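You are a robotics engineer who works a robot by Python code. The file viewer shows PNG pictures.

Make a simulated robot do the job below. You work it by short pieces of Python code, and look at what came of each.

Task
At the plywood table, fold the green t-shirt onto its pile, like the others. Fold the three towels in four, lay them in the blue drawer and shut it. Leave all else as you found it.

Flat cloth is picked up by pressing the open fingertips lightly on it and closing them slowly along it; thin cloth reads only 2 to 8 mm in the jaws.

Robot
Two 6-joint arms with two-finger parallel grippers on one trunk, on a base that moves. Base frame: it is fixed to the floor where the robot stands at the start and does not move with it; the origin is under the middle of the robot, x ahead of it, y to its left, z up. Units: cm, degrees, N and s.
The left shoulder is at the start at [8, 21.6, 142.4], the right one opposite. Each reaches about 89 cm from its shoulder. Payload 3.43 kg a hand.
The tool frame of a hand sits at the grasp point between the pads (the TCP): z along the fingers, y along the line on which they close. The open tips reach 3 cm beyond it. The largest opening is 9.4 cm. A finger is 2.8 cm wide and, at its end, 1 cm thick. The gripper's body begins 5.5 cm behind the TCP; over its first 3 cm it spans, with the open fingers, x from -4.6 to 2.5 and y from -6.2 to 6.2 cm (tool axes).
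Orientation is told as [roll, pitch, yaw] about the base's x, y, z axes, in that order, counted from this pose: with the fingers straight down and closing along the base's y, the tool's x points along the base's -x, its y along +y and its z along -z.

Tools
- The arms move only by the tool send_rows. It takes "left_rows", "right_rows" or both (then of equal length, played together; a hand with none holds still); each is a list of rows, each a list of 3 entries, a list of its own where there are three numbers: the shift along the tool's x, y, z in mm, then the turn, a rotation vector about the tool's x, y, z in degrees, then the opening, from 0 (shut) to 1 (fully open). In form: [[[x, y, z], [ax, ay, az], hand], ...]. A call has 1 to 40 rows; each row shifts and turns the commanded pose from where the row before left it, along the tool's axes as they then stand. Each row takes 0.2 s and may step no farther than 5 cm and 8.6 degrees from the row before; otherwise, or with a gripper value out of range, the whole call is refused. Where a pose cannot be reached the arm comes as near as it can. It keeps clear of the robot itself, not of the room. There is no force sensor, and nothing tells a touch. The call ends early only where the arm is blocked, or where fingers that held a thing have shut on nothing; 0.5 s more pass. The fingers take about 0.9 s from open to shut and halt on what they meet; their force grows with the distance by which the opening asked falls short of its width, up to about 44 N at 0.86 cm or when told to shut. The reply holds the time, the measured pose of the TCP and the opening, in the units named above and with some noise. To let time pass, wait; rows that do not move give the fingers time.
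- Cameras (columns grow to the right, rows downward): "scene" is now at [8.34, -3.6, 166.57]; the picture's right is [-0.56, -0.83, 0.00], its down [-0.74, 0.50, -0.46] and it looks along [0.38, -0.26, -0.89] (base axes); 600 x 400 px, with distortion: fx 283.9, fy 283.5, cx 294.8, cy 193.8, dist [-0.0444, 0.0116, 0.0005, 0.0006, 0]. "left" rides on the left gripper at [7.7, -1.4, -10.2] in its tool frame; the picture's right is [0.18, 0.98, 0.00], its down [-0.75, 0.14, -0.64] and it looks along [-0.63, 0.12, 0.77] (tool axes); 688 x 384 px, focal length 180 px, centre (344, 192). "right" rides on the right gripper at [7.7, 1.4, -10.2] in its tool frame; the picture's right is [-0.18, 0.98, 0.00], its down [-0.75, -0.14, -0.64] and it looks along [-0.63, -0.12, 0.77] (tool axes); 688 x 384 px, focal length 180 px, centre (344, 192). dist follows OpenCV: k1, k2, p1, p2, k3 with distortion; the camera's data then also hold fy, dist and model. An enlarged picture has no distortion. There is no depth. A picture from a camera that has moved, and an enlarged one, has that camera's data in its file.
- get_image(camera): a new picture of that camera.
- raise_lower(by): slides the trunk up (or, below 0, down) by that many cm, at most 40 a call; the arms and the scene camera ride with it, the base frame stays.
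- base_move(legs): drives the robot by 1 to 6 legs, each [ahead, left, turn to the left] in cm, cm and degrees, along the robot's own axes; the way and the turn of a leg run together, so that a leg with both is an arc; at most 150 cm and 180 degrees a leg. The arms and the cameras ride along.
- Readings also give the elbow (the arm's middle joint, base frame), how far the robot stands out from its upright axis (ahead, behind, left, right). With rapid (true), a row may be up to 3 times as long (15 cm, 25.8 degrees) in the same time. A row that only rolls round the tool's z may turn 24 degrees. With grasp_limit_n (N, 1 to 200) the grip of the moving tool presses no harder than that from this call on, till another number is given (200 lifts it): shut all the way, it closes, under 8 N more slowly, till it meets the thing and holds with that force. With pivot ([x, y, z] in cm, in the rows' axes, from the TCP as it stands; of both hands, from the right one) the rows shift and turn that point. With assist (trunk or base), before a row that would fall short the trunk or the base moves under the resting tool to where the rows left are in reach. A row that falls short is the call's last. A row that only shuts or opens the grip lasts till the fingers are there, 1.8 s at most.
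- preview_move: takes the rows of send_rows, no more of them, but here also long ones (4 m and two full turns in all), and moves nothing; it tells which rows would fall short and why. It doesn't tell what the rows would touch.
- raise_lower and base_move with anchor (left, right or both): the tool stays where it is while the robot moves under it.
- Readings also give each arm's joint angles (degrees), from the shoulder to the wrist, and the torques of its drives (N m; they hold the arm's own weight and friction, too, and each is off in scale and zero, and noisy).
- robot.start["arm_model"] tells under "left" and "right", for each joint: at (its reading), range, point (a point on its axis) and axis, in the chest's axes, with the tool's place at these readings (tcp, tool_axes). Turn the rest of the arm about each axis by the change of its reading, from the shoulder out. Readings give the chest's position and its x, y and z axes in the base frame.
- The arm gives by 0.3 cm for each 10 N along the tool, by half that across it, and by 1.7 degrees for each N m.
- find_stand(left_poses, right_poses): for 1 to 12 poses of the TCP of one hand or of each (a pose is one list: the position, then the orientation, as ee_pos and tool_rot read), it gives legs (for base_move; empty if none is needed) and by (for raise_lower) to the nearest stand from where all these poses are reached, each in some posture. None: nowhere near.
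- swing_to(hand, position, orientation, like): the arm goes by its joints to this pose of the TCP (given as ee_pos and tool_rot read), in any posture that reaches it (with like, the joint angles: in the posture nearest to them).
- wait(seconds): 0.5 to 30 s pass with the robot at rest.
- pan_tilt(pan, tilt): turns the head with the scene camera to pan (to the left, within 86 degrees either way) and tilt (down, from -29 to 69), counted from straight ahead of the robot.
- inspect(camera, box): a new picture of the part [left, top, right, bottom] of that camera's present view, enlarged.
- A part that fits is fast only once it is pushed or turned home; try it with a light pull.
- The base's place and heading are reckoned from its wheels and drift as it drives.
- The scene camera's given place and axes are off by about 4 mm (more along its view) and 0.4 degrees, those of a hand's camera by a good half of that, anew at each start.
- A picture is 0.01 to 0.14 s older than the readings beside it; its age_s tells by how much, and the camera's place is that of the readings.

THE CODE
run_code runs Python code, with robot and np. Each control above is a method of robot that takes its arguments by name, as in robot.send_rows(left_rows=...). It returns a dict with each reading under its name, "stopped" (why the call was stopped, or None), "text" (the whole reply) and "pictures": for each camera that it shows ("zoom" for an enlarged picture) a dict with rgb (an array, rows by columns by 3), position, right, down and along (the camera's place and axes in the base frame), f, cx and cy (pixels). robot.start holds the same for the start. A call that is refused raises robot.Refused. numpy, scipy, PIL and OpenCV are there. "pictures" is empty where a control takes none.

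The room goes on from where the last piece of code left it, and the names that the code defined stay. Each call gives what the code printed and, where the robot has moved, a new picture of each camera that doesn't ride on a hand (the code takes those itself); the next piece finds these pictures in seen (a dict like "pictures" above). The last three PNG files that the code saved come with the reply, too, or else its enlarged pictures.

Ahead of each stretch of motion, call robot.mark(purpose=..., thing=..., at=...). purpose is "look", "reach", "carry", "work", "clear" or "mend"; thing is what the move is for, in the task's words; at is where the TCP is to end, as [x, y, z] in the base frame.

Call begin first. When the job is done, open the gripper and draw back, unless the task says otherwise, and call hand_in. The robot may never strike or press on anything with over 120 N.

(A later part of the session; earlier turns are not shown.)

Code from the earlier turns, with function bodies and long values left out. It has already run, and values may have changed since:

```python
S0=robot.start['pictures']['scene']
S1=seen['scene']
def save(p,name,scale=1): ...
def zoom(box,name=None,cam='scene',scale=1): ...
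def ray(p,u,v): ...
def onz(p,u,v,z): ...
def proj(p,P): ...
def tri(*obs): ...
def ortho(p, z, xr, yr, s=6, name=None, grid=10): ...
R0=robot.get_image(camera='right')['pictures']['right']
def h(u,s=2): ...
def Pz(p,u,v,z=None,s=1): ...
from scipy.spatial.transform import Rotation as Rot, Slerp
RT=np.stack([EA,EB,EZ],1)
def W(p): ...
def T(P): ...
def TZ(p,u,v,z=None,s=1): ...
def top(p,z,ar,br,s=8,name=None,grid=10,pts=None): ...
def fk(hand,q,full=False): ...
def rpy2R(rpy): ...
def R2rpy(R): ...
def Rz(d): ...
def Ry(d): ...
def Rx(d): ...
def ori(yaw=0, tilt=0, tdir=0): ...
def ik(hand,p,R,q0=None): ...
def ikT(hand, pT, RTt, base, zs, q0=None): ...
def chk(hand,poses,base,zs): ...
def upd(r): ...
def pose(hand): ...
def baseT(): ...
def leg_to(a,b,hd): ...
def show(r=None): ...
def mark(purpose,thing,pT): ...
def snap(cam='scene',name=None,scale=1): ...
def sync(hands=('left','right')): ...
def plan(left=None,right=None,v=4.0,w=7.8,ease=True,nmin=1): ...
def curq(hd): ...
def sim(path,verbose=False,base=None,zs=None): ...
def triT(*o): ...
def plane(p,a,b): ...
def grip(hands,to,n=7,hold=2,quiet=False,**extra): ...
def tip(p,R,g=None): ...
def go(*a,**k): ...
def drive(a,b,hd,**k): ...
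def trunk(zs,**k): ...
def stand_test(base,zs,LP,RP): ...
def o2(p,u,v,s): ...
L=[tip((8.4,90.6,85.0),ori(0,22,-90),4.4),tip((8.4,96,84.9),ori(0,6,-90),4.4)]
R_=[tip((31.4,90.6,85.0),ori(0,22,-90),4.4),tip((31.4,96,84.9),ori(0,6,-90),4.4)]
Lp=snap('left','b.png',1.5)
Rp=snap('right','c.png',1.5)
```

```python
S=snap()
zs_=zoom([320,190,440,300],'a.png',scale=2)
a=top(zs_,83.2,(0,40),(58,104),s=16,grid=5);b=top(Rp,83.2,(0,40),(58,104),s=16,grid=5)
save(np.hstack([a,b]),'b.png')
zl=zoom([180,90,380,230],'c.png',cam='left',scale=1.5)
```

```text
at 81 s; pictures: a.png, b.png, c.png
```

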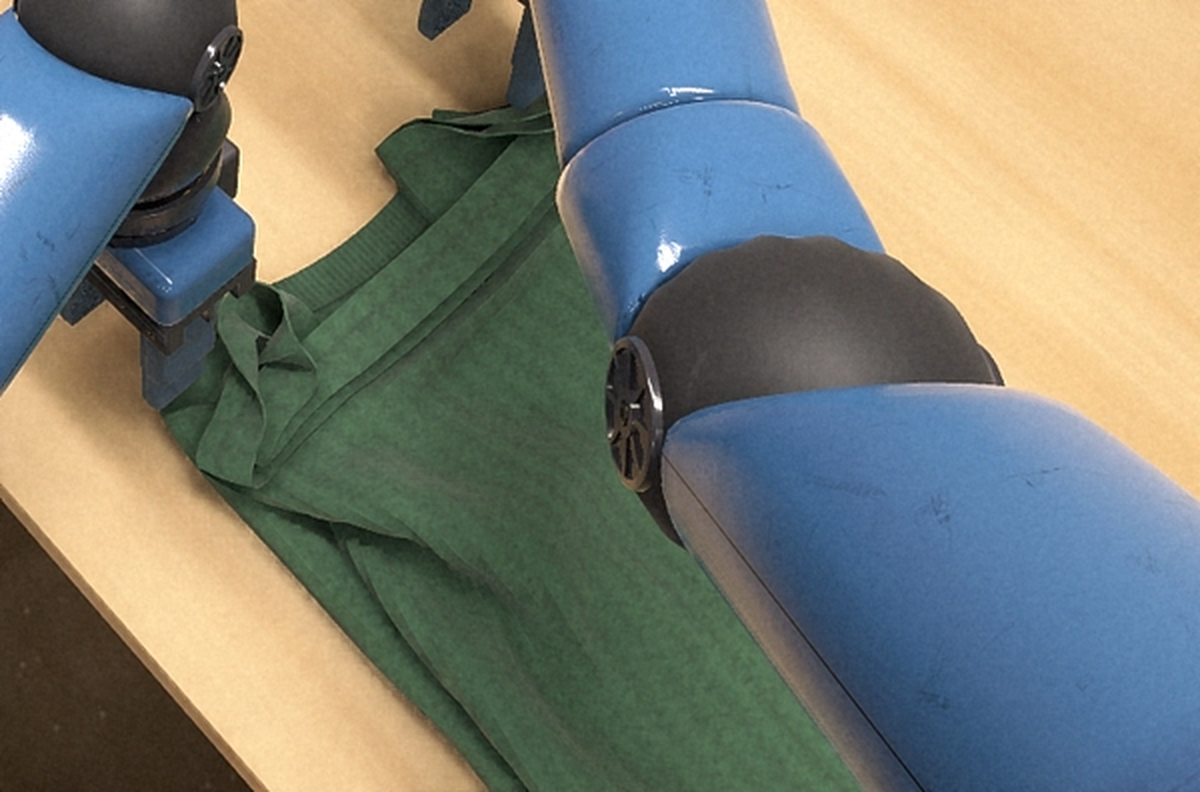

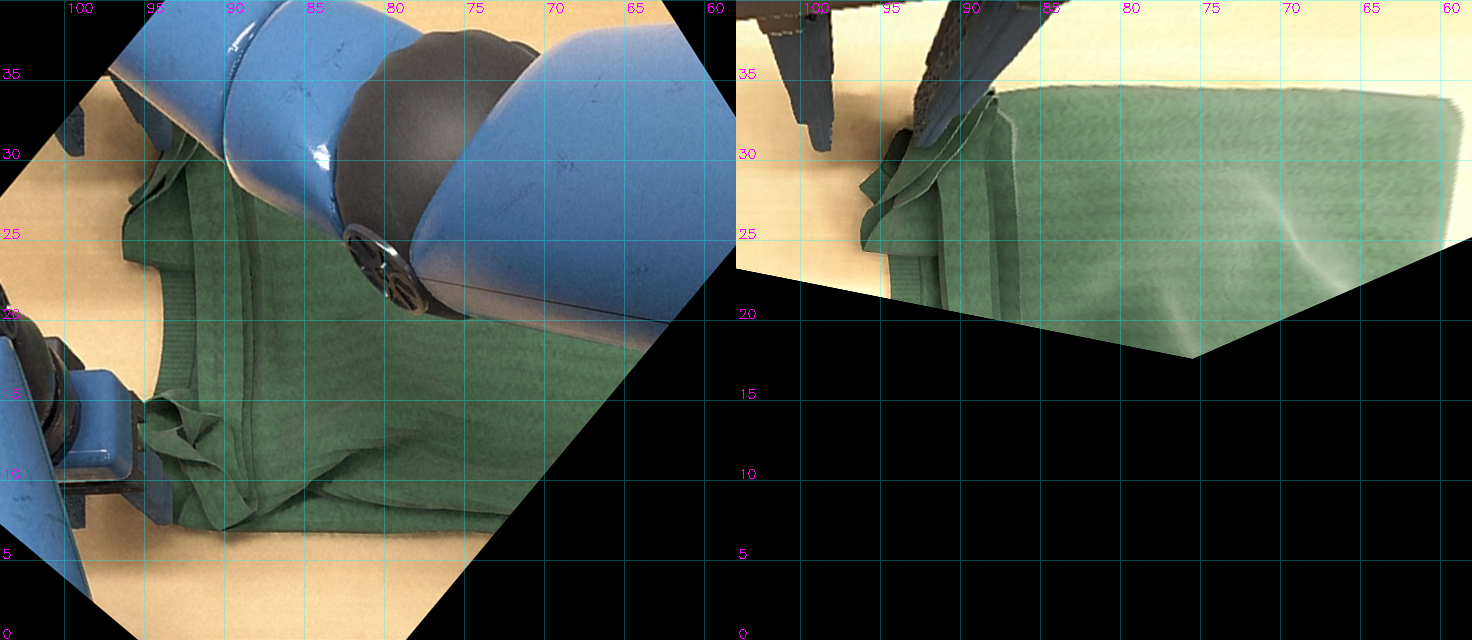

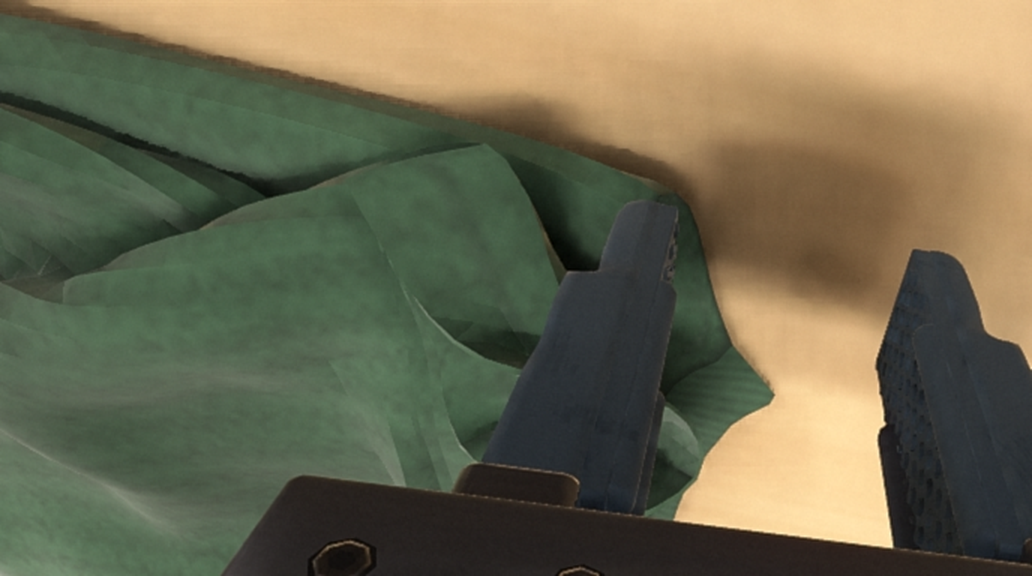

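```python
mark('work','green t-shirt: smooth the hem',(9.5,97,86.6))
L=[tip((8.8,95,88),ori(0,3,-90),3),tip((9.5,86.5,87.5),ori(0),0.3),tip((9.5,84.6,83.5),ori(0),0),tip((9.3,90,83.6),ori(0),0),tip((9.0,96.5,83.7),ori(0),0)]
R_=[tip((31.4,95,88),ori(0,3,-90),3),tip((31.5,86,87.5),ori(0),0.3),tip((31.5,84,83.5),ori(0),0),tip((31.6,90,83.6),ori(0),0),tip((31.7,96.5,83.7),ori(0),0)]
go(L,R_,dry=True,v=[3,3,2,1.5,1.5])
go(L,R_,v=[3,3,2,1.5,1.5])
Lp=snap('left','b.png',1.5);Rp=snap('right','c.png',1.5)
zs_=zoom([320,190,440,300],'a.png',scale=2)
```

```text
left rows 16 worst 0.00 qmin [ -48.   14.   80.    0. -103.  -14.] qmax [-30.  15.  88.   6. -95.   3.] max dq 5.0 elbow zmin 108 amax -22
right rows 16 worst 0.00 qmin [  -5.   16.   49.   -4. -100.   37.] qmax [  7.  36.  82.   0. -85.  50.] max dq 9.0 elbow zmin 108 amax 11
arm-arm axis distance min 13.9
preview: every row is in reach
left at [ 9.05 96.55 86.67] off [ 0.05  0.05 -0.03] rot off 0.0 gap 0.0 tq [0.47, 14.36, 0.55, 6.79, -0.2, -0.1, 0.18]
right at [31.68 96.53 86.68] off [-0.02  0.03 -0.02] rot off 0.2 gap 0.0 tq [-0.21, 19.15, 0.24, 9.41, 0.09, 0.0, -0.02]
at 85 s; pictures: scene, b.png, c.png, a.png
```

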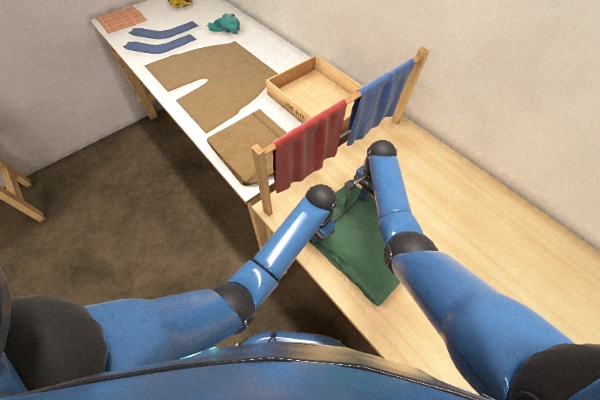

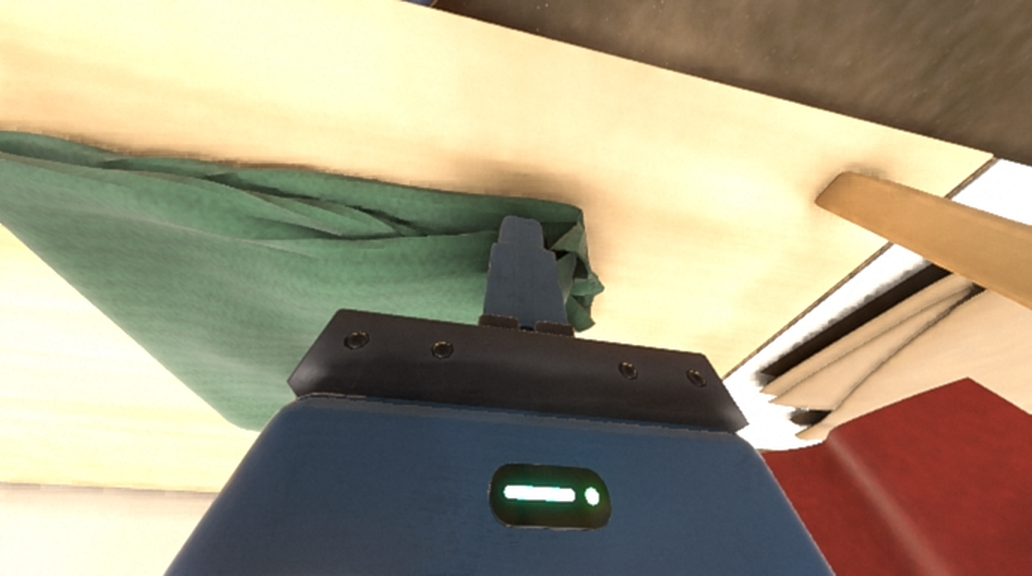

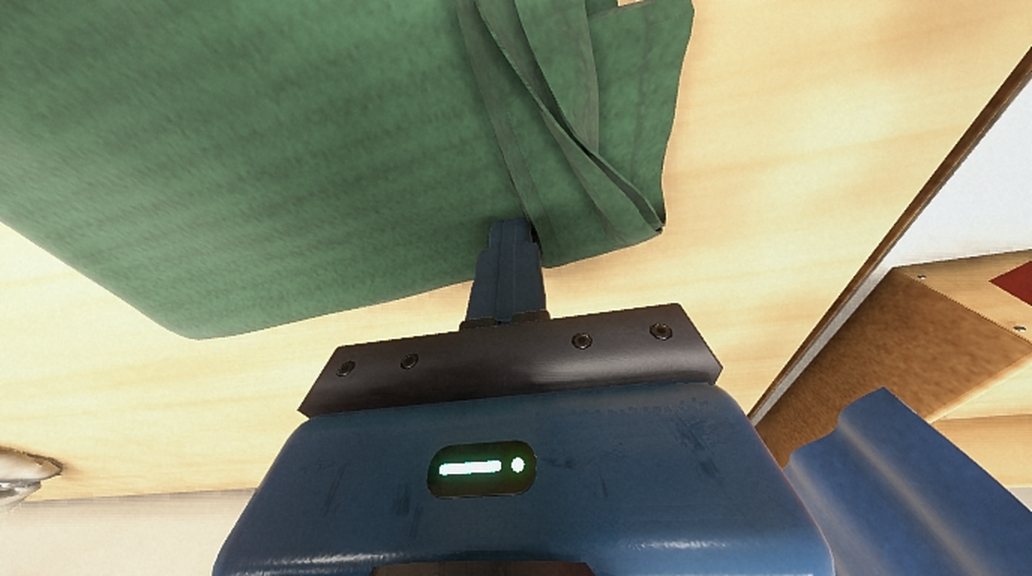

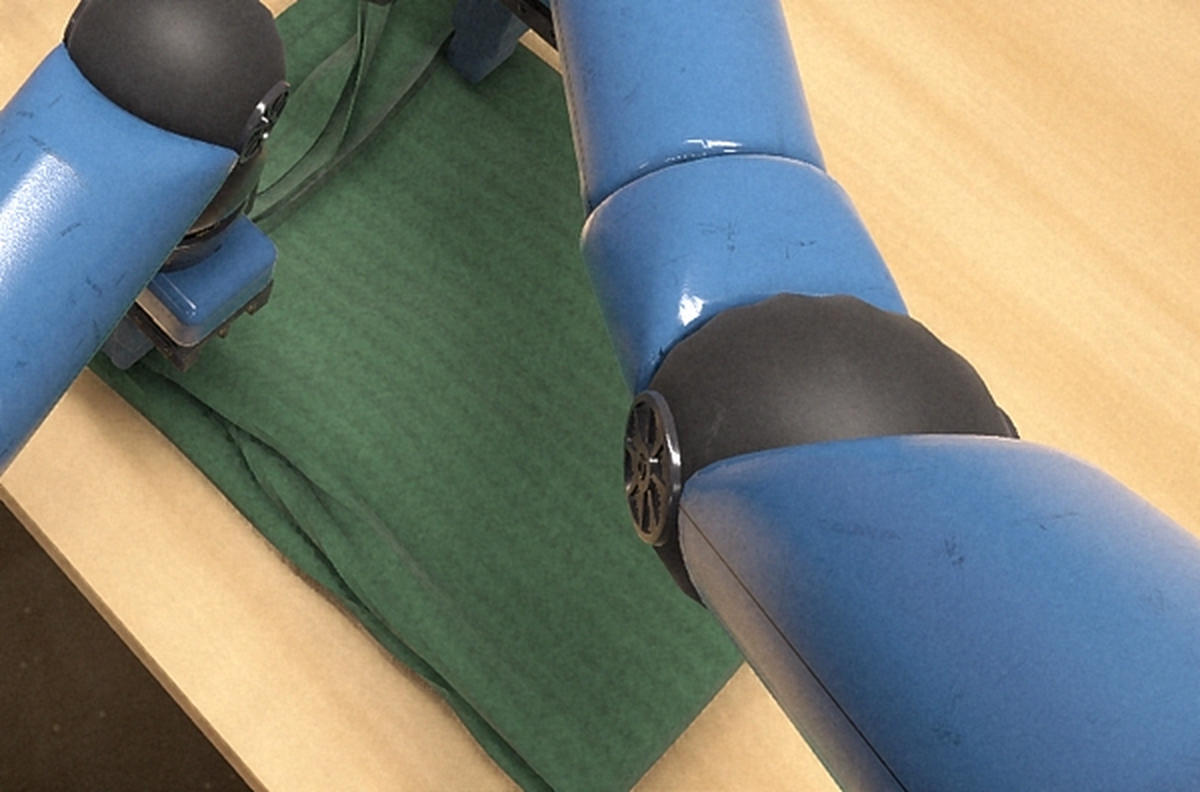

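```python
print('far fold',TZ(Rp,197,338,83,1.5),'far hem corner',TZ(Rp,664,230,83.2,1.5),'near shoulder',TZ(Lp,581,209,82.5,1.5),'neck',TZ(Lp,603,290,82.5,1.5))
S=snap()
zs_=zoom([320,180,440,320],'a.png',scale=2)
top(zs_,83,(0,42),(60,112),s=16,grid=5,name='b.png')
# the crate by the table's right end, from the start pictures
R0_=R0
for n,(u,v) in dict(a=(520,87),b=(527,275),c=(448,72)).items(): print('crate floor',TZ(R0,u,v,0,2))
print('crate top', triT((R0,h(386),h(444)),(S0,h(812),h(236))))
```

```text
far fold [35.9 69.9 83. ] far hem corner [ 32.6 104.8  83.2] near shoulder [ 6.9 99.7 82.5] neck [ 12.2 103.2  82.5]
crate floor [-10.5 -66.    0. ]
crate floor [ 35.  -66.7   0. ]
crate floor [ -9.5 -81.3   0. ]
crate top (array([ 36.15, -67.28,  65.93]), [0.17, 0.17])
at 85 s; pictures: a.png, b.png
```

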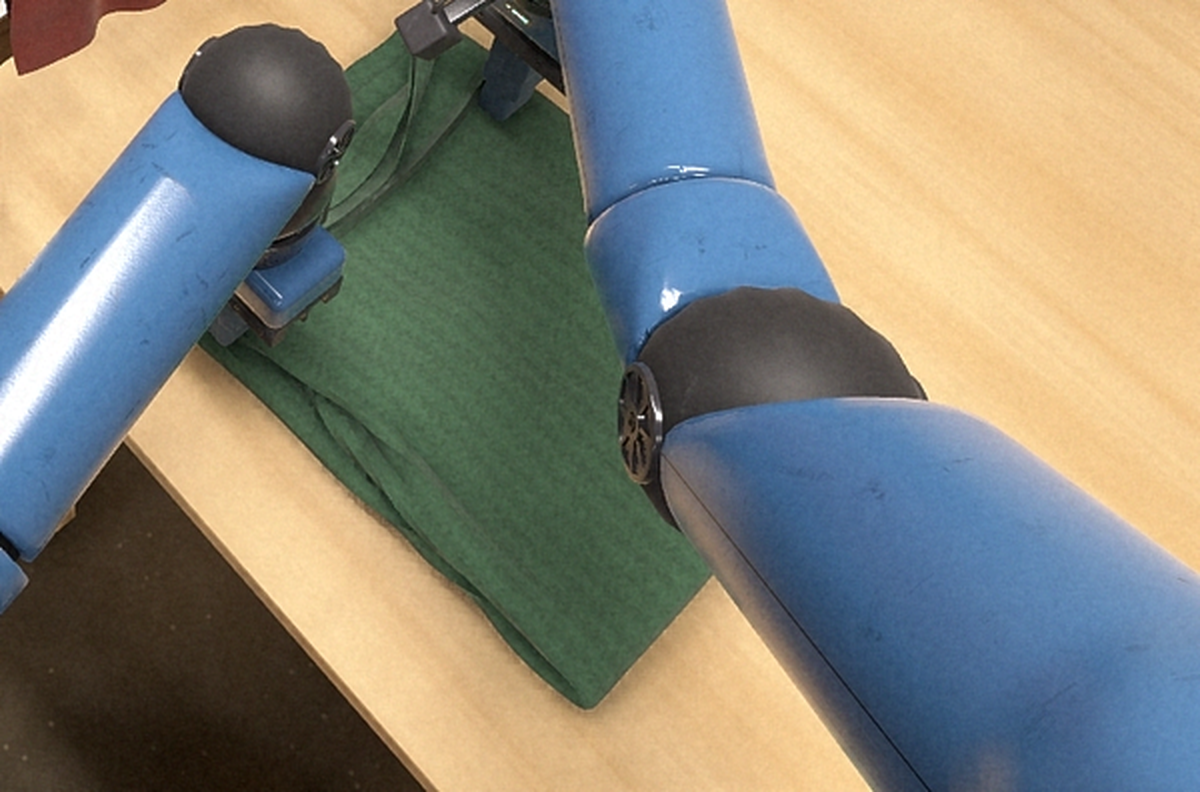

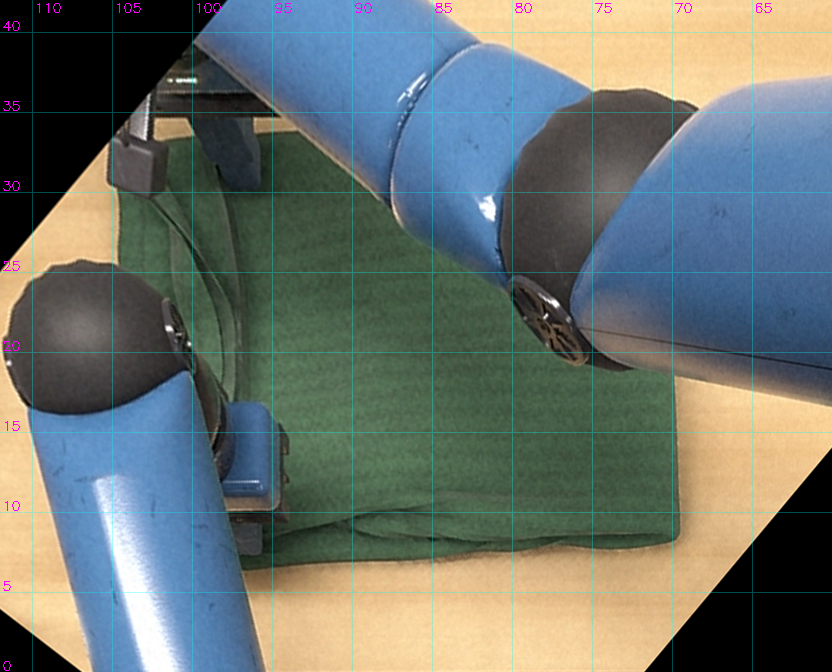

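```python
C0=np.array([21.0,86.5]); AX0=93.0
def pk(c,ang,s,z): return np.array([c[0]+s*np.cos(np.radians(ang)),c[1]+s*np.sin(np.radians(ang)),z])
sL,sR=5.5,-13.3
mark('reach','green t-shirt: slide it round to turn it over',pk(C0,AX0,sL,86.3))
L=[tip((10,96,88.5),ori(-10),2),tip((15,95,89),ori(-45),6),tip(pk(C0,AX0,sL,86.8),ori(-87),9.4),tip(pk(C0,AX0,sL,83.4),ori(-87))]
R_=[tip((31.5,93,88.5),ori(10),2),tip((28,80,89),ori(50),6),tip(pk(C0,AX0,sR,86.8),ori(93),9.4),tip(pk(C0,AX0,sR,83.0),ori(93))]
go(L,R_,dry=True,v=[3,4,4,1.5])
def slide(fr):
    ang=AX0+87*fr[0]; c=C0+np.array([9.2-21.0,81-86.5])*np.array(fr[1:])
    return tip(pk(c,ang,sL,83.4),ori(ang-180)),tip(pk(c,ang,sR,83.0),ori(ang))
FR=[(0.15,0,0.3),(0.3,0.02,0.55),(0.45,0.06,0.75),(0.6,0.14,0.88),(0.75,0.28,0.96),(0.9,0.52,1),(1,0.8,1),(1,1,1)]
LS=[slide(f)[0] for f in FR];RS=[slide(f)[1] for f in FR]
stand_test(baseT(),142,LS,RS)
```

```text
left rows 17 worst 0.00 qmin [ -39.   15.   42.    0. -103.  -92.] qmax [-32.  38.  86.   0. -81. -12.] max dq 7.0 elbow zmin 108 amax -10
right rows 17 worst 0.00 qmin [  -3.   -7.   52.   -0. -108.  -60.] qmax [ 12.  33. 112.   0. -85.  48.] max dq 10.0 elbow zmin 106 amax 11
arm-arm axis distance min 17.1
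preview: every row is in reach
  left 0 [19.5 90.1 86.4] err 0.0 [-41.  34.  49.   0. -83. -77.]
  left 1 [18.1 88.3 86.4] err 0.0 [-43.  31.  55.   0. -86. -62.]
  left 2 [16.6 86.5 86.4] err 0.0 [-45.  28.  60.   0. -88. -47.]
  left 3 [14.8 84.8 86.4] err 0.0 [-47.  24.  66.   0. -90. -32.]
  left 4 [12.6 83.3 86.4] err 0.0 [-49.  20.  72.   0. -92. -17.]
  left 5 [ 9.4 81.8 86.4] err 0.0 [-51.  15.  80.   0. -95.  -2.]
  left 6 [ 6.1 81.  86.4] err 0.0 [-53.   9.  87.   0. -97.   8.]
  left 7 [ 3.7 81.  86.4] err 0.0 [-53.   6.  92.   0. -98.   9.]
left rows 7 worst 0.00 qmin [-53.   6.  49.   0. -98. -77.] qmax [-41.  34.  92.   0. -83.   9.] max dq 15.0 elbow zmin 106 amax -12
  right 0 [24.7 72.1 86. ] err 0.0 [ 16.  -4. 102.  -0. -98. -78.]
  right 1 [27.2 71.9 86. ] err 0.0 [ 19.  -0.  98.  -0. -98. -93.]
  right 2 [29.2 72.5 86. ] err 0.0 [  19.    3.   94.   -0.  -97. -107.]
  right 3 [30.3 74.1 86. ] err 0.0 [  18.    6.   91.    0.  -97. -118.]
  right 4 [30.  76.3 86. ] err 0.0 [  15.    7.   89.    0.  -97. -128.]
  right 5 [28. 79. 86.] err 0.0 [  10.    7.   90.    0.  -97. -137.]
  right 6 [24.9 81.  86. ] err 0.0 [   5.    5.   92.    0.  -97. -140.]
  right 7 [22.5 81.  86. ] err 0.0 [   2.    2.   96.    0.  -98. -138.]
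right rows 7 worst 0.00 qmin [   2.   -4.   89.   -0.  -98. -140.] qmax [ 19.   7. 102.   0. -97. -78.] max dq 15.0 elbow zmin 106 amax 2
arm-arm axis distance min 12.1
at 85 s; pictures: scene
```

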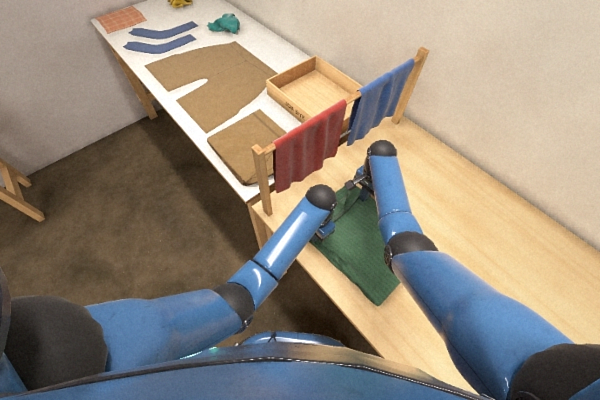

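```python
go(L,R_,v=[3,4,4,1.5])
mark('work','green t-shirt: slide the collar end over the table edge',LS[-1][0])
go(LS,RS,dry=True,v=2,w=6)
go(LS[:4],RS[:4],v=2,w=6)
zs_=zoom([320,190,450,330],'a.png',scale=2)
Lp=snap('left','b.png',1.5);Rp=snap('right','c.png',1.5)
```

```text
left at [20.7  91.98 86.42] off [-0.01 -0.01  0.02] rot off 0.2 gap 9.4 tq [0.92, 19.51, 0.67, 6.01, -0.12, -0.17, 0.15]
right at [21.69 73.25 86.07] off [-0.01  0.04  0.07] rot off 0.2 gap 9.4 tq [-0.47, 5.12, 0.22, 8.08, 0.0, -0.11, 0.03]
left rows 18 worst 0.00 qmin [-53.   6.  42.   0. -98. -92.] qmax [-39.  38.  92.   0. -81.   9.] max dq 7.0 elbow zmin 106 amax -10
right rows 18 worst 0.00 qmin [   2.   -7.   89.   -0.  -98. -140.] qmax [ 19.   7. 105.   0. -97. -60.] max dq 8.0 elbow zmin 106 amax 2
arm-arm axis distance min 12.0
preview: every row is in reach
left at [14.84 84.89 86.41] off [0.01 0.1  0.01] rot off 0.2 gap 9.4 tq [1.06, 16.92, 0.56, 5.64, 0.1, -0.21, 0.07]
right at [30.3  74.1  86.05] off [0.03 0.03 0.05] rot off 0.4 gap 9.4 tq [-0.31, 10.5, 0.24, 8.03, 0.08, 0.54, -0.05]
at 93 s; pictures: scene, a.png, b.png, c.png
```

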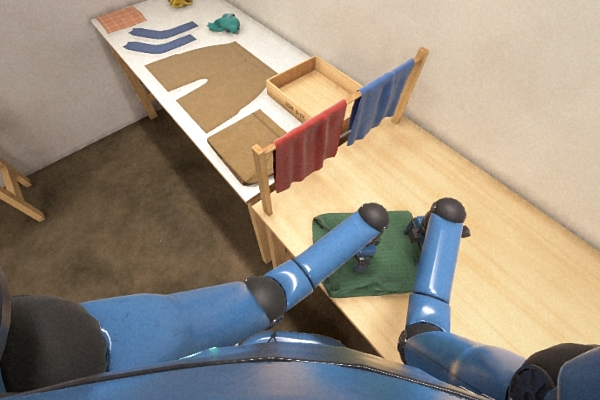

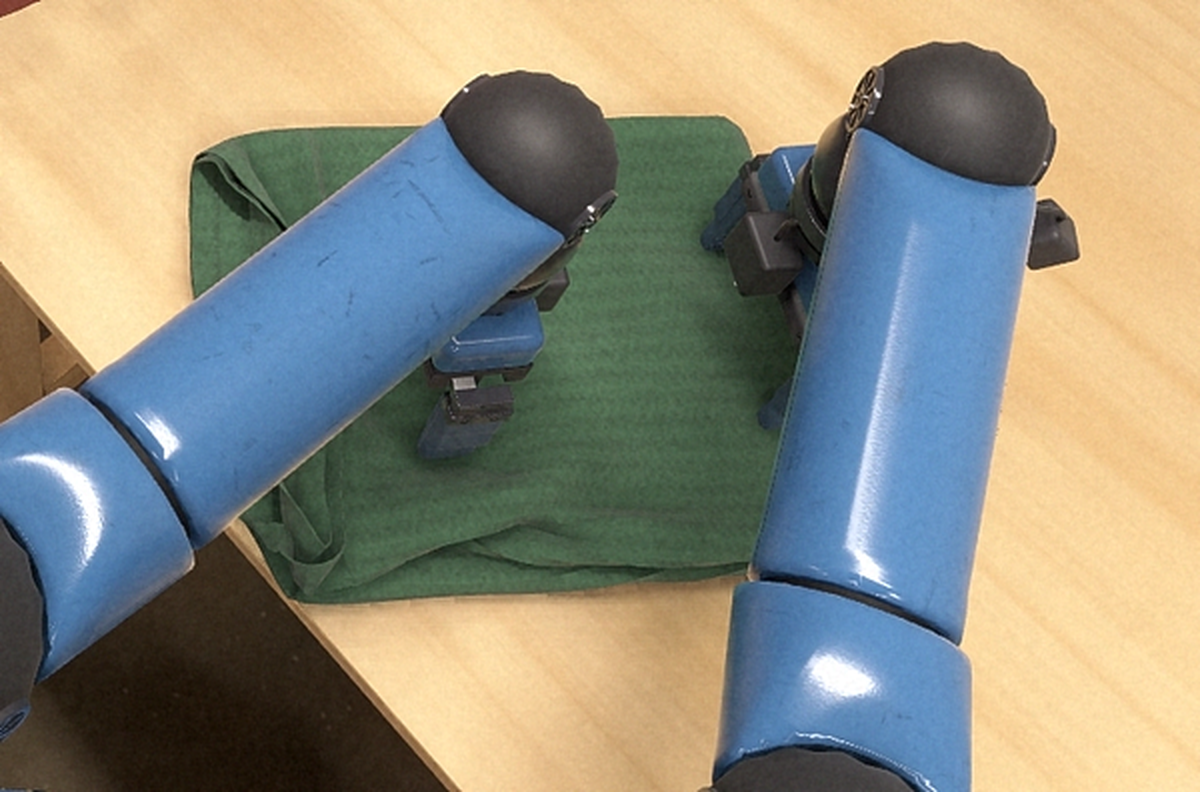

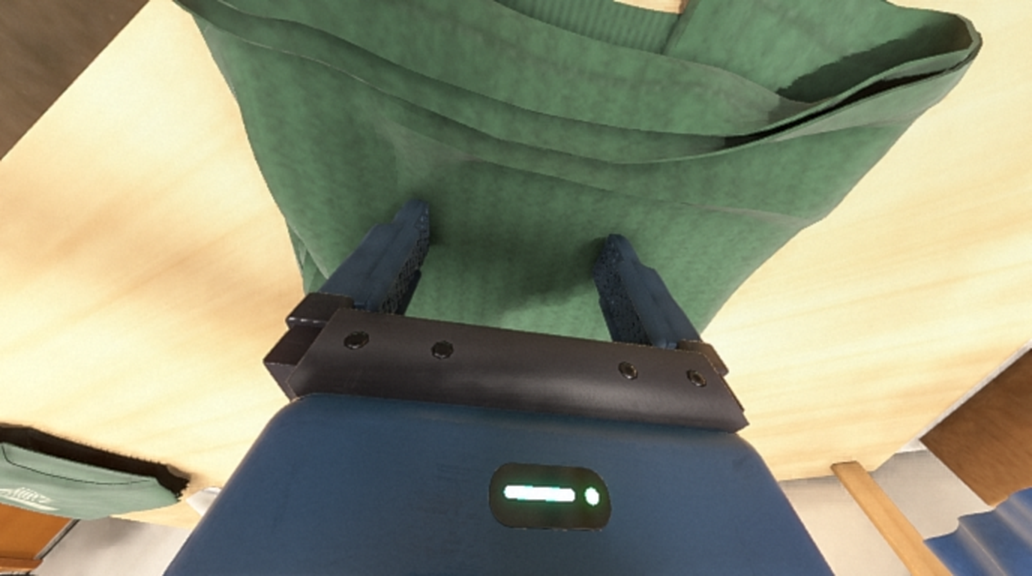

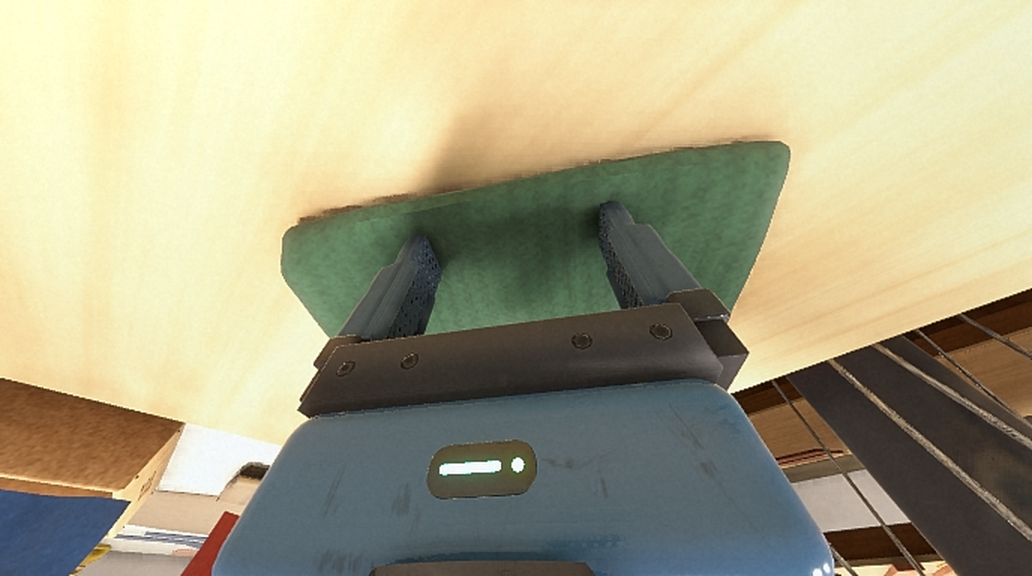

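```python
go(LS[4:],RS[4:],v=2,w=6)
zs_=zoom([290,200,430,345],'a.png',scale=2)
Lp=snap('left','b.png',1.5)
S=snap()
top(Lp,82.5,(-15,10),(60,102),s=20,grid=5,name='c.png')
```

```text
left at [ 3.71 81.08 86.42] off [0.01 0.08 0.02] rot off 0.2 gap 9.4 tq [0.51, 11.22, 0.66, 6.46, 0.01, -0.21, 0.13]
right at [22.6  81.12 86.04] off [0.1  0.12 0.04] rot off 0.3 gap 9.4 tq [-0.6, 7.66, 0.24, 7.68, 0.24, -0.37, -0.04]
at 100 s; pictures: scene, a.png, b.png, c.png
```

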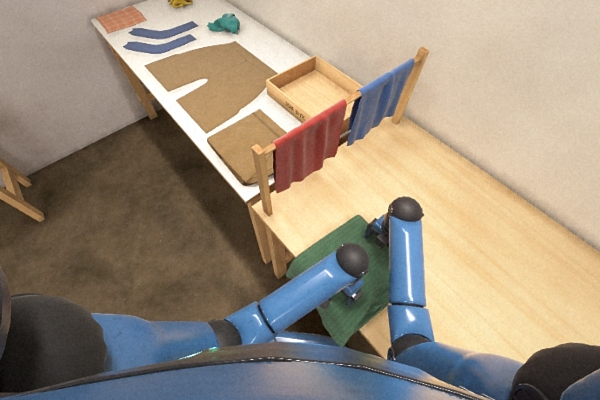

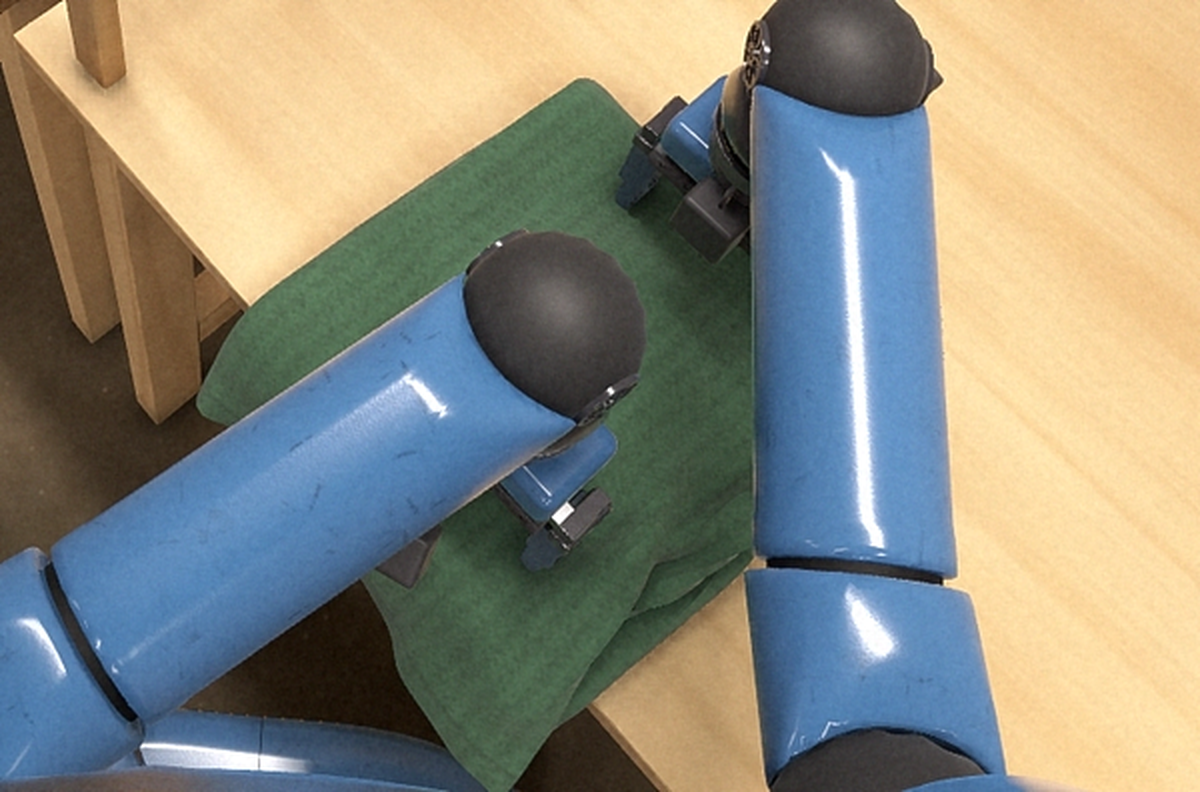

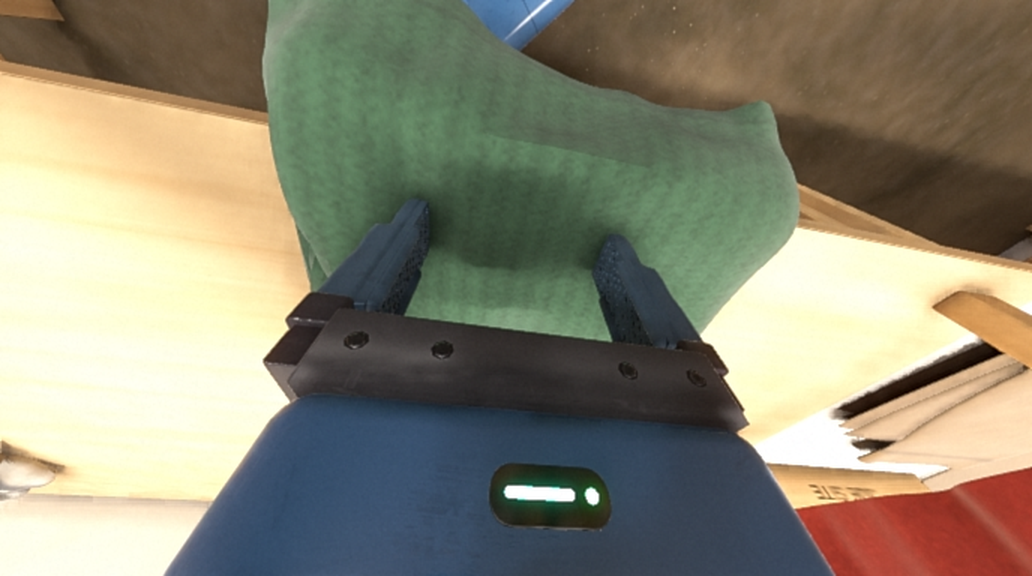

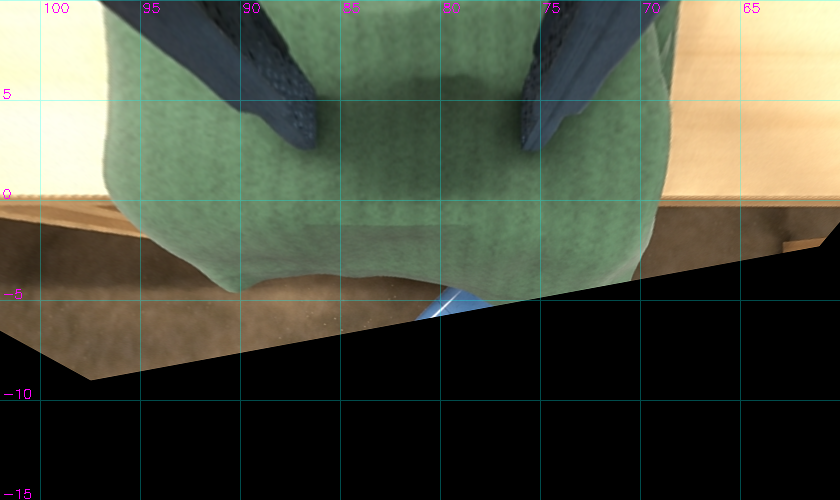

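```python
def lerp_poses(wps,n=6):
    out=[]
    for (p0,R0_),(p1,R1_) in zip([w[:2] for w in wps[:-1]],[w[:2] for w in wps[1:]]):
        sl=Slerp([0,1],Rot.from_matrix([R0_,R1_]))
        for t in np.linspace(0,1,n,endpoint=False): out.append((np.array(p0)*(1-t)+np.array(p1)*t,sl(t).as_matrix()))
    out.append(wps[-1][:2]); return out
for base,zs in (((-56,82,0),130),((-56,82,0),136)):
    print(base,zs)
    Lw=[tip((-5,93,95),ori(-90,20)),tip((-10,93,84),ori(-90,70)),tip((-9,93,78),ori(-90,100)),tip((1,93,79),ori(-90,100)),tip((-1,93,82),ori(-90,90)),tip((4,93,100),ori(-90,60)),tip((6,93,119),ori(-90,40))]
    Rw=[tip((22.5,81,83),ori(180,45)),tip((5,71,97),ori(90,45)),tip((-10,71,84),ori(90,70)),tip((-9,71,78),ori(90,100)),tip((1,71,79),ori(90,100)),tip((-1,71,82),ori(90,90)),tip((4,71,100),ori(90,60)),tip((6,71,119),ori(90,40))]
    for hd,w in (('left',Lw),('right',Rw)):
        q=curq(hd)
        for i,(p,R) in enumerate(lerp_poses(w)):
            q,e,pts=ikT(hd,p,R,base,zs,q)
            if i%6==0 or e>0.3: print(hd,p.round(0),'%.1f'%e,q.round(0),'elb',pts[2].round(0))
```

```text
(-56, 82, 0) 130
left [-6. 93. 98.] 1.3 [ -17.   13.  124.   -6. -115.  -77.] elb [-37. 100.  95.]
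left [-13.  93.  85.] 0.0 [-34. -26. 116. -57. -38. -27.] elb [-59. 111.  96.]
left [-12.  93.  77.] 0.0 [ -34.  -15.   73. -137.  -53.   54.] elb [-53. 107.  94.]
left [-2. 93. 78.] 0.0 [ -22.   -3.   63. -148.  -45.   62.] elb [-46. 103.  94.]
left [-4. 93. 82.] 0.0 [ -24.  -12.   87. -120.  -28.   33.] elb [-52. 105.  94.]
left [  1.  93. 102.] 0.0 [-18.   5. 125. -17. -72. -75.] elb [-42. 101.  94.]
left [  4.  93. 118.] 1.2 [ -16.   37.  123.  -12. -115.  -84.] elb [-24.  97. 103.]
left [  4.  93. 121.] 3.7 [ -16.   41.  120.  -12. -115.  -84.] elb [-23.  96. 105.]
right [20. 81. 85.] 0.0 [ -21.   40.   48.  -20.  -46. -151.] elb [-24.  70. 105.]
right [ 3. 71. 99.] 0.0 [-16.  13. 119. -11. -87. -78.] elb [-37.  64.  95.]
right [-13.  71.  85.] 0.0 [-34. -26. 116. -57. -38. -27.] elb [-59.  53.  96.]
right [-12.  71.  77.] 0.0 [ -34.  -15.   73. -137.  -53.   54.] elb [-53.  57.  94.]
right [-2. 71. 78.] 0.0 [ -22.   -3.   63. -148.  -45.   62.] elb [-46.  61.  94.]
right [-4. 71. 82.] 0.0 [ -24.  -12.   87. -120.  -28.   33.] elb [-52.  59.  94.]
right [  1.  71. 102.] 0.0 [-18.   5. 125. -17. -72. -75.] elb [-42.  63.  94.]
right [  4.  71. 118.] 1.3 [ -16.   37.  123.  -12. -115.  -84.] elb [-24.  67. 103.]
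right [  4.  71. 121.] 3.7 [ -16.   41.  120.  -12. -115.  -84.] elb [-23.  68. 105.]
(-56, 82, 0) 136
left [-6. 93. 98.] 0.0 [ -17.    9.  119.   -6. -108.  -76.] elb [-39. 101. 101.]
left [-13.  93.  85.] 0.0 [-34. -24. 104. -69. -34. -11.] elb [-58. 110. 101.]
left [-12.  93.  77.] 0.0 [ -34.   -6.   49. -143.  -64.   65.] elb [-48. 104. 100.]
left [-2. 93. 78.] 0.0 [ -22.    9.   34. -155.  -61.   73.] elb [-40. 100. 101.]
left [-4. 93. 82.] 0.0 [ -24.   -7.   70. -135.  -35.   51.] elb [-49. 104. 100.]
left [  1.  93. 102.] 0.0 [-18.   0. 119. -18. -61. -72.] elb [-44. 102. 100.]
left [  4.  93. 121.] 0.9 [ -15.   35.  121.  -11. -115.  -83.] elb [-25.  97. 109.]
right [20. 81. 85.] 0.0 [ -21.   48.   21.  -31.  -30. -138.] elb [-21.  71. 114.]
right [ 3. 71. 99.] 0.0 [-16.   8. 113. -12. -77. -76.] elb [-40.  63. 101.]
right [-13.  71.  85.] 0.0 [-34. -24. 104. -69. -34. -11.] elb [-58.  54. 101.]
right [-12.  71.  77.] 0.0 [ -34.   -6.   49. -143.  -64.   65.] elb [-48.  60. 100.]
right [-2. 71. 78.] 0.0 [ -22.    9.   34. -155.  -61.   73.] elb [-40.  64. 101.]
right [-4. 71. 82.] 0.0 [ -24.   -7.   71. -135.  -35.   51.] elb [-49.  60. 100.]
right [  1.  71. 102.] 0.0 [-18.   0. 119. -18. -61. -72.] elb [-44.  62. 100.]
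right [  4.  71. 121.] 1.0 [ -15.   35.  121.  -11. -115.  -83.] elb [-25.  67. 109.]
at 100 s; pictures: none, as the robot has not moved
```

```python
print('frame left', TZ(S1,52,212,0))
# dark table's leg seen from the left hand at the first pinch: pose then (3.8,81.3,90), yaw 90
cam=dict(position=W((3.8+1.4,81.25-7.7,100.2)),right=RT@ori(90)@np.array([0.18,0.98,0]),down=RT@ori(90)@np.array([-0.75,0.14,-0.64]),along=RT@ori(90)@np.array([-0.63,0.12,0.77]),f=180.2,cx=344,cy=192)
print('dark leg foot',TZ(cam,1128,400,0,2),'its top?',TZ(cam,1150,450,75,2),'other frame',TZ(cam,1020,550,0,2))
save(Lp,'a.png',1.5); Rp=snap('right','b.png',1.5)
```

```text
frame left [-98.  248.6   0. ]
dark leg foot [-173.1  133.3    0. ] its top? [-48.8  94.2  75. ] other frame [-223.3  243.8   -0. ]
at 102 s; pictures: a.png, b.png
```

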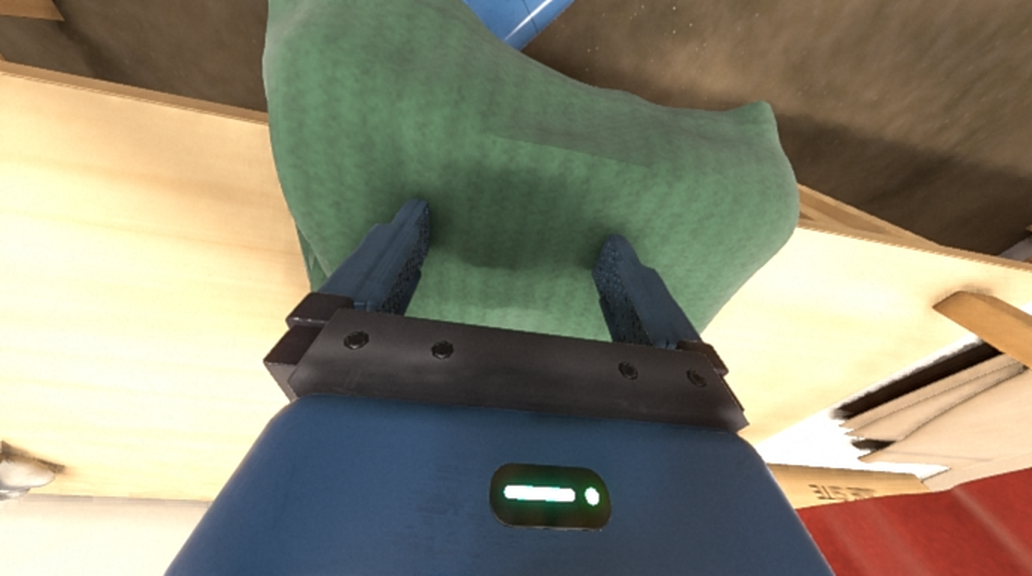

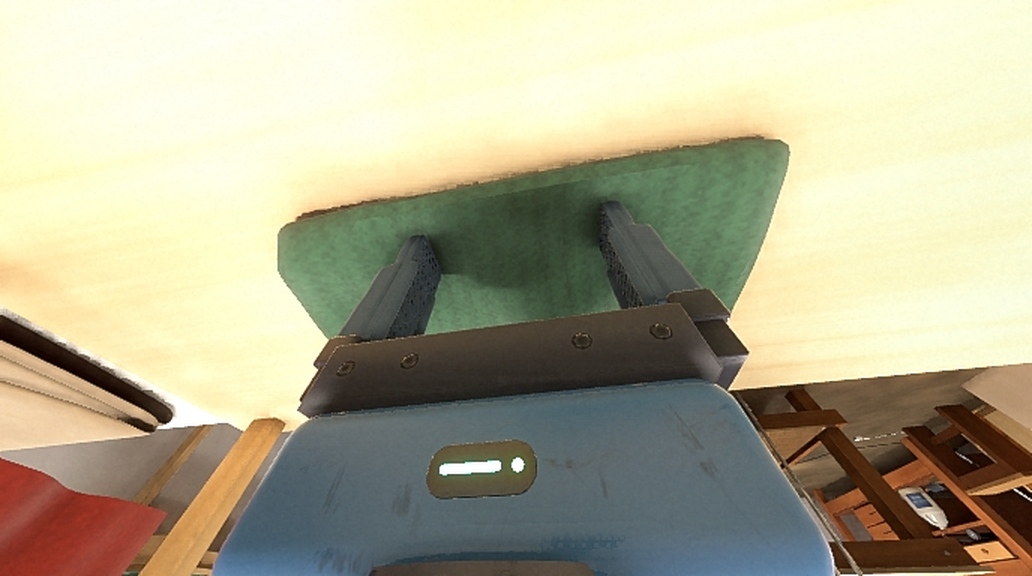

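```python
mark('reach','green t-shirt: left shoulder corner',(-4,93,82))
L=[tip((3,83,91),ori(-10,5)),tip((-2,94,99),ori(-35,20,30)),tip((-3,98,100),ori(-45,40,45))]
R_=[tip((22.5,81,83.0),ori(180)),tip((22.8,81,83.35),ori(180,15)),tip((23.3,81,83.9),ori(180,45))]
go(L,R_,dry=True)
c0=baseT()
path=[]
q=curq('right')
for t in np.linspace(0,1,7):
    bs=c0*(1-t)+np.array([-55,82,0])*t
    q,e,pts=ikT('right',*R_[-1][:2],bs,134,q); print(bs.round(0),'%.1f'%e,q.round(0))
```

```text
left rows 11 worst 0.00 qmin [ -53.  -19.   92.  -27. -111.  -52.] qmax [-38.   6. 137.   0. -87.   9.] max dq 12.0 elbow zmin 106 amax -28
right rows 11 worst 0.00 qmin [ -20.  -13.   96.  -43.  -98. -138.] qmax [   2.    2.  103.    0.  -71. -106.] max dq 9.0 elbow zmin 106 amax -1
arm-arm axis distance min 12.6
preview: every row is in reach
[-26.  66.  45.] 0.0 [ -20.  -13.  114.  -40.  -81. -116.]
[-31.  69.  37.] 0.0 [ -17.   -8.  110.  -36.  -75. -125.]
[-35.  71.  30.] 0.0 [ -15.   -2.  103.  -32.  -70. -132.]
[-40.  74.  22.] 0.0 [ -15.    6.   94.  -28.  -65. -139.]
[-45.  77.  15.] 0.0 [ -16.   15.   82.  -25.  -59. -144.]
[-50.  79.   7.] 0.0 [ -18.   26.   66.  -23.  -52. -147.]
[-55.  82.   0.] 0.0 [ -21.   41.   39.  -23.  -40. -147.]
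at 103 s; pictures: scene
```

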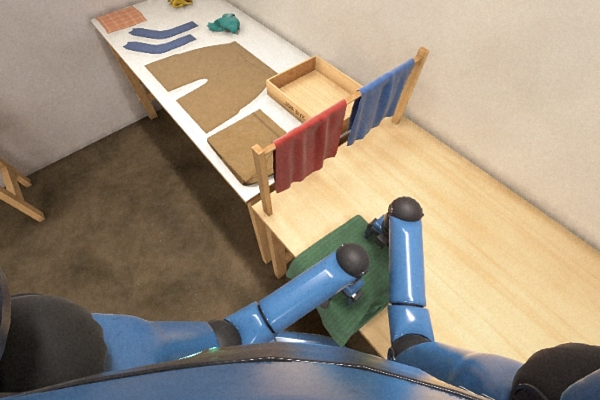

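```python
go(L,R_)
trunk(134,anchor='right'); drive(-55,82,0,anchor='right'); show()
zs_=zoom([230,150,380,270],'a.png',scale=2)
Lp=snap('left','b.png',1.5)
```

```text
left at [ -4.35  96.69 102.35] off [0.01 0.05 0.05] rot off 0.2 gap 9.4 tq [1.02, 4.14, 0.63, 6.75, -0.48, 0.61, 0.16]
right at [21.1  81.1  86.04] off [-0.08  0.1   0.02] rot off 0.3 gap 9.4 tq [1.2, 4.23, 0.23, 8.86, -0.54, 0.34, -0.09]
zs 134.06
base [-54.7  81.    0.5]
left [-17.71  88.26  94.41] rpy [ 40.1  -0.1 -89.4] gap 9.4 q [-43.2, -19.1, 0.0, 136.8, -26.1, -86.4, -52.7] tq [0.82, 3.99, 0.58, 6.68, -0.56, 0.57, 0.13]
right [21.77 80.86 86.01] rpy [ 1.000e-01  4.530e+01 -1.796e+02] gap 9.4 q [-21.0, 41.6, 0.0, 38.7, -24.0, -39.6, -145.8] tq [-0.32, 20.57, 0.28, 8.26, -0.19, 0.82, 0.01]
t 114.8 base [-54.7  81.    0.5] zs 134.05 out [79.0, 37.0, 36.0, 37.0] head [5.1, 58.1]
at 115 s; pictures: scene, a.png, b.png
```

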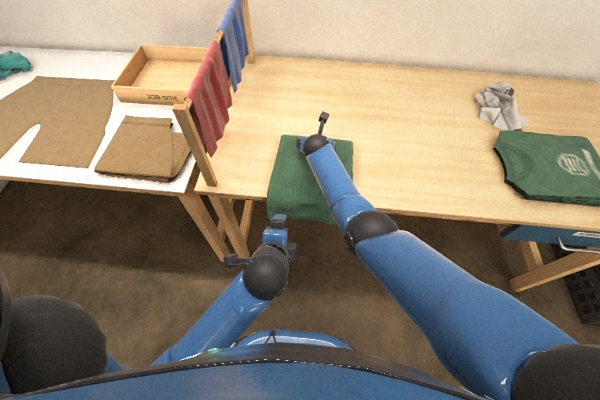

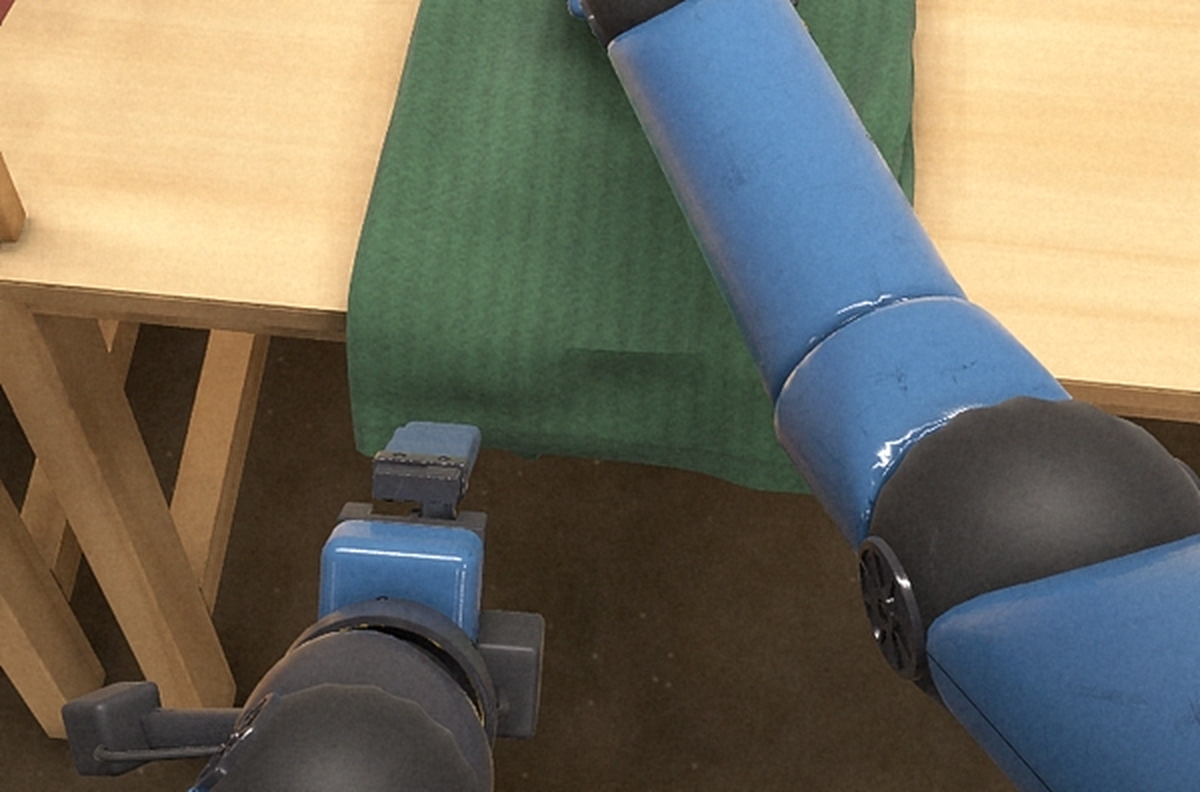

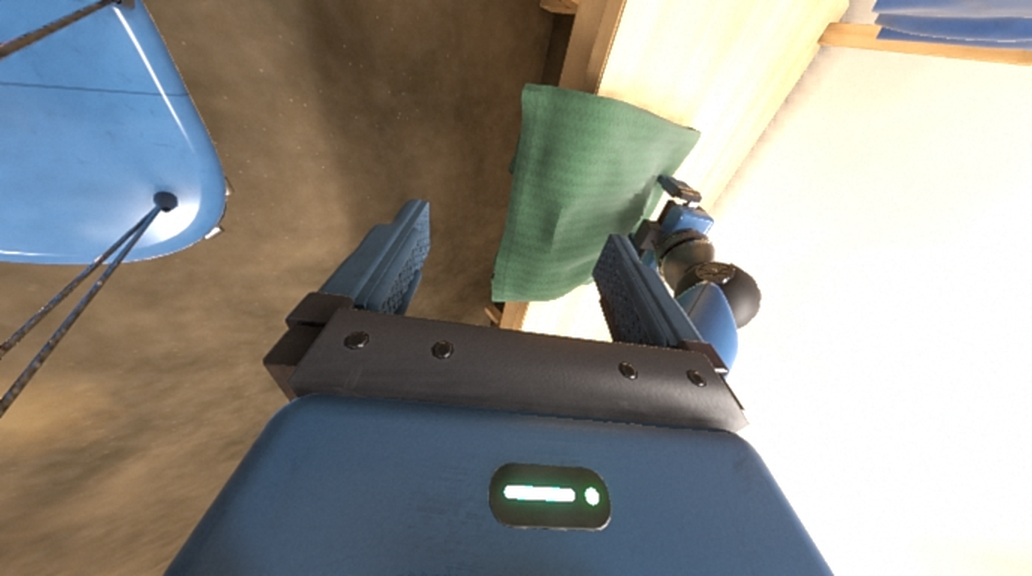

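```python
print('hem L corner',triT(o2(zs_,357,452,2),o2(Lp,523,85,1.5)))
L=[tip((-14,91,84),ori(-90,70)),tip((-12,93,77),ori(-90,100))]
go(L,dry=True)
go(L)
Lq=snap('left','a.png',2)
zl=zoom([250,20,480,230],'b.png',cam='left',scale=1.7)
```

```text
hem L corner (array([-4.51, 94.42, 77.74]), [0.06, 0.06])
left rows 9 worst 0.00 qmin [ -48.  -30.   58. -137.  -86.  -53.] qmax [-40. -13. 137. -26. -46.  60.] max dq 19.0 elbow zmin 98 amax -51
preview: every row is in reach
left at [-15.    93.03  76.44] off [-0.04  0.03 -0.04] rot off 0.2 gap 9.4 tq [1.15, 3.88, 0.59, 4.65, -0.61, -1.14, 0.1]
at 118 s; pictures: scene, a.png, b.png
```

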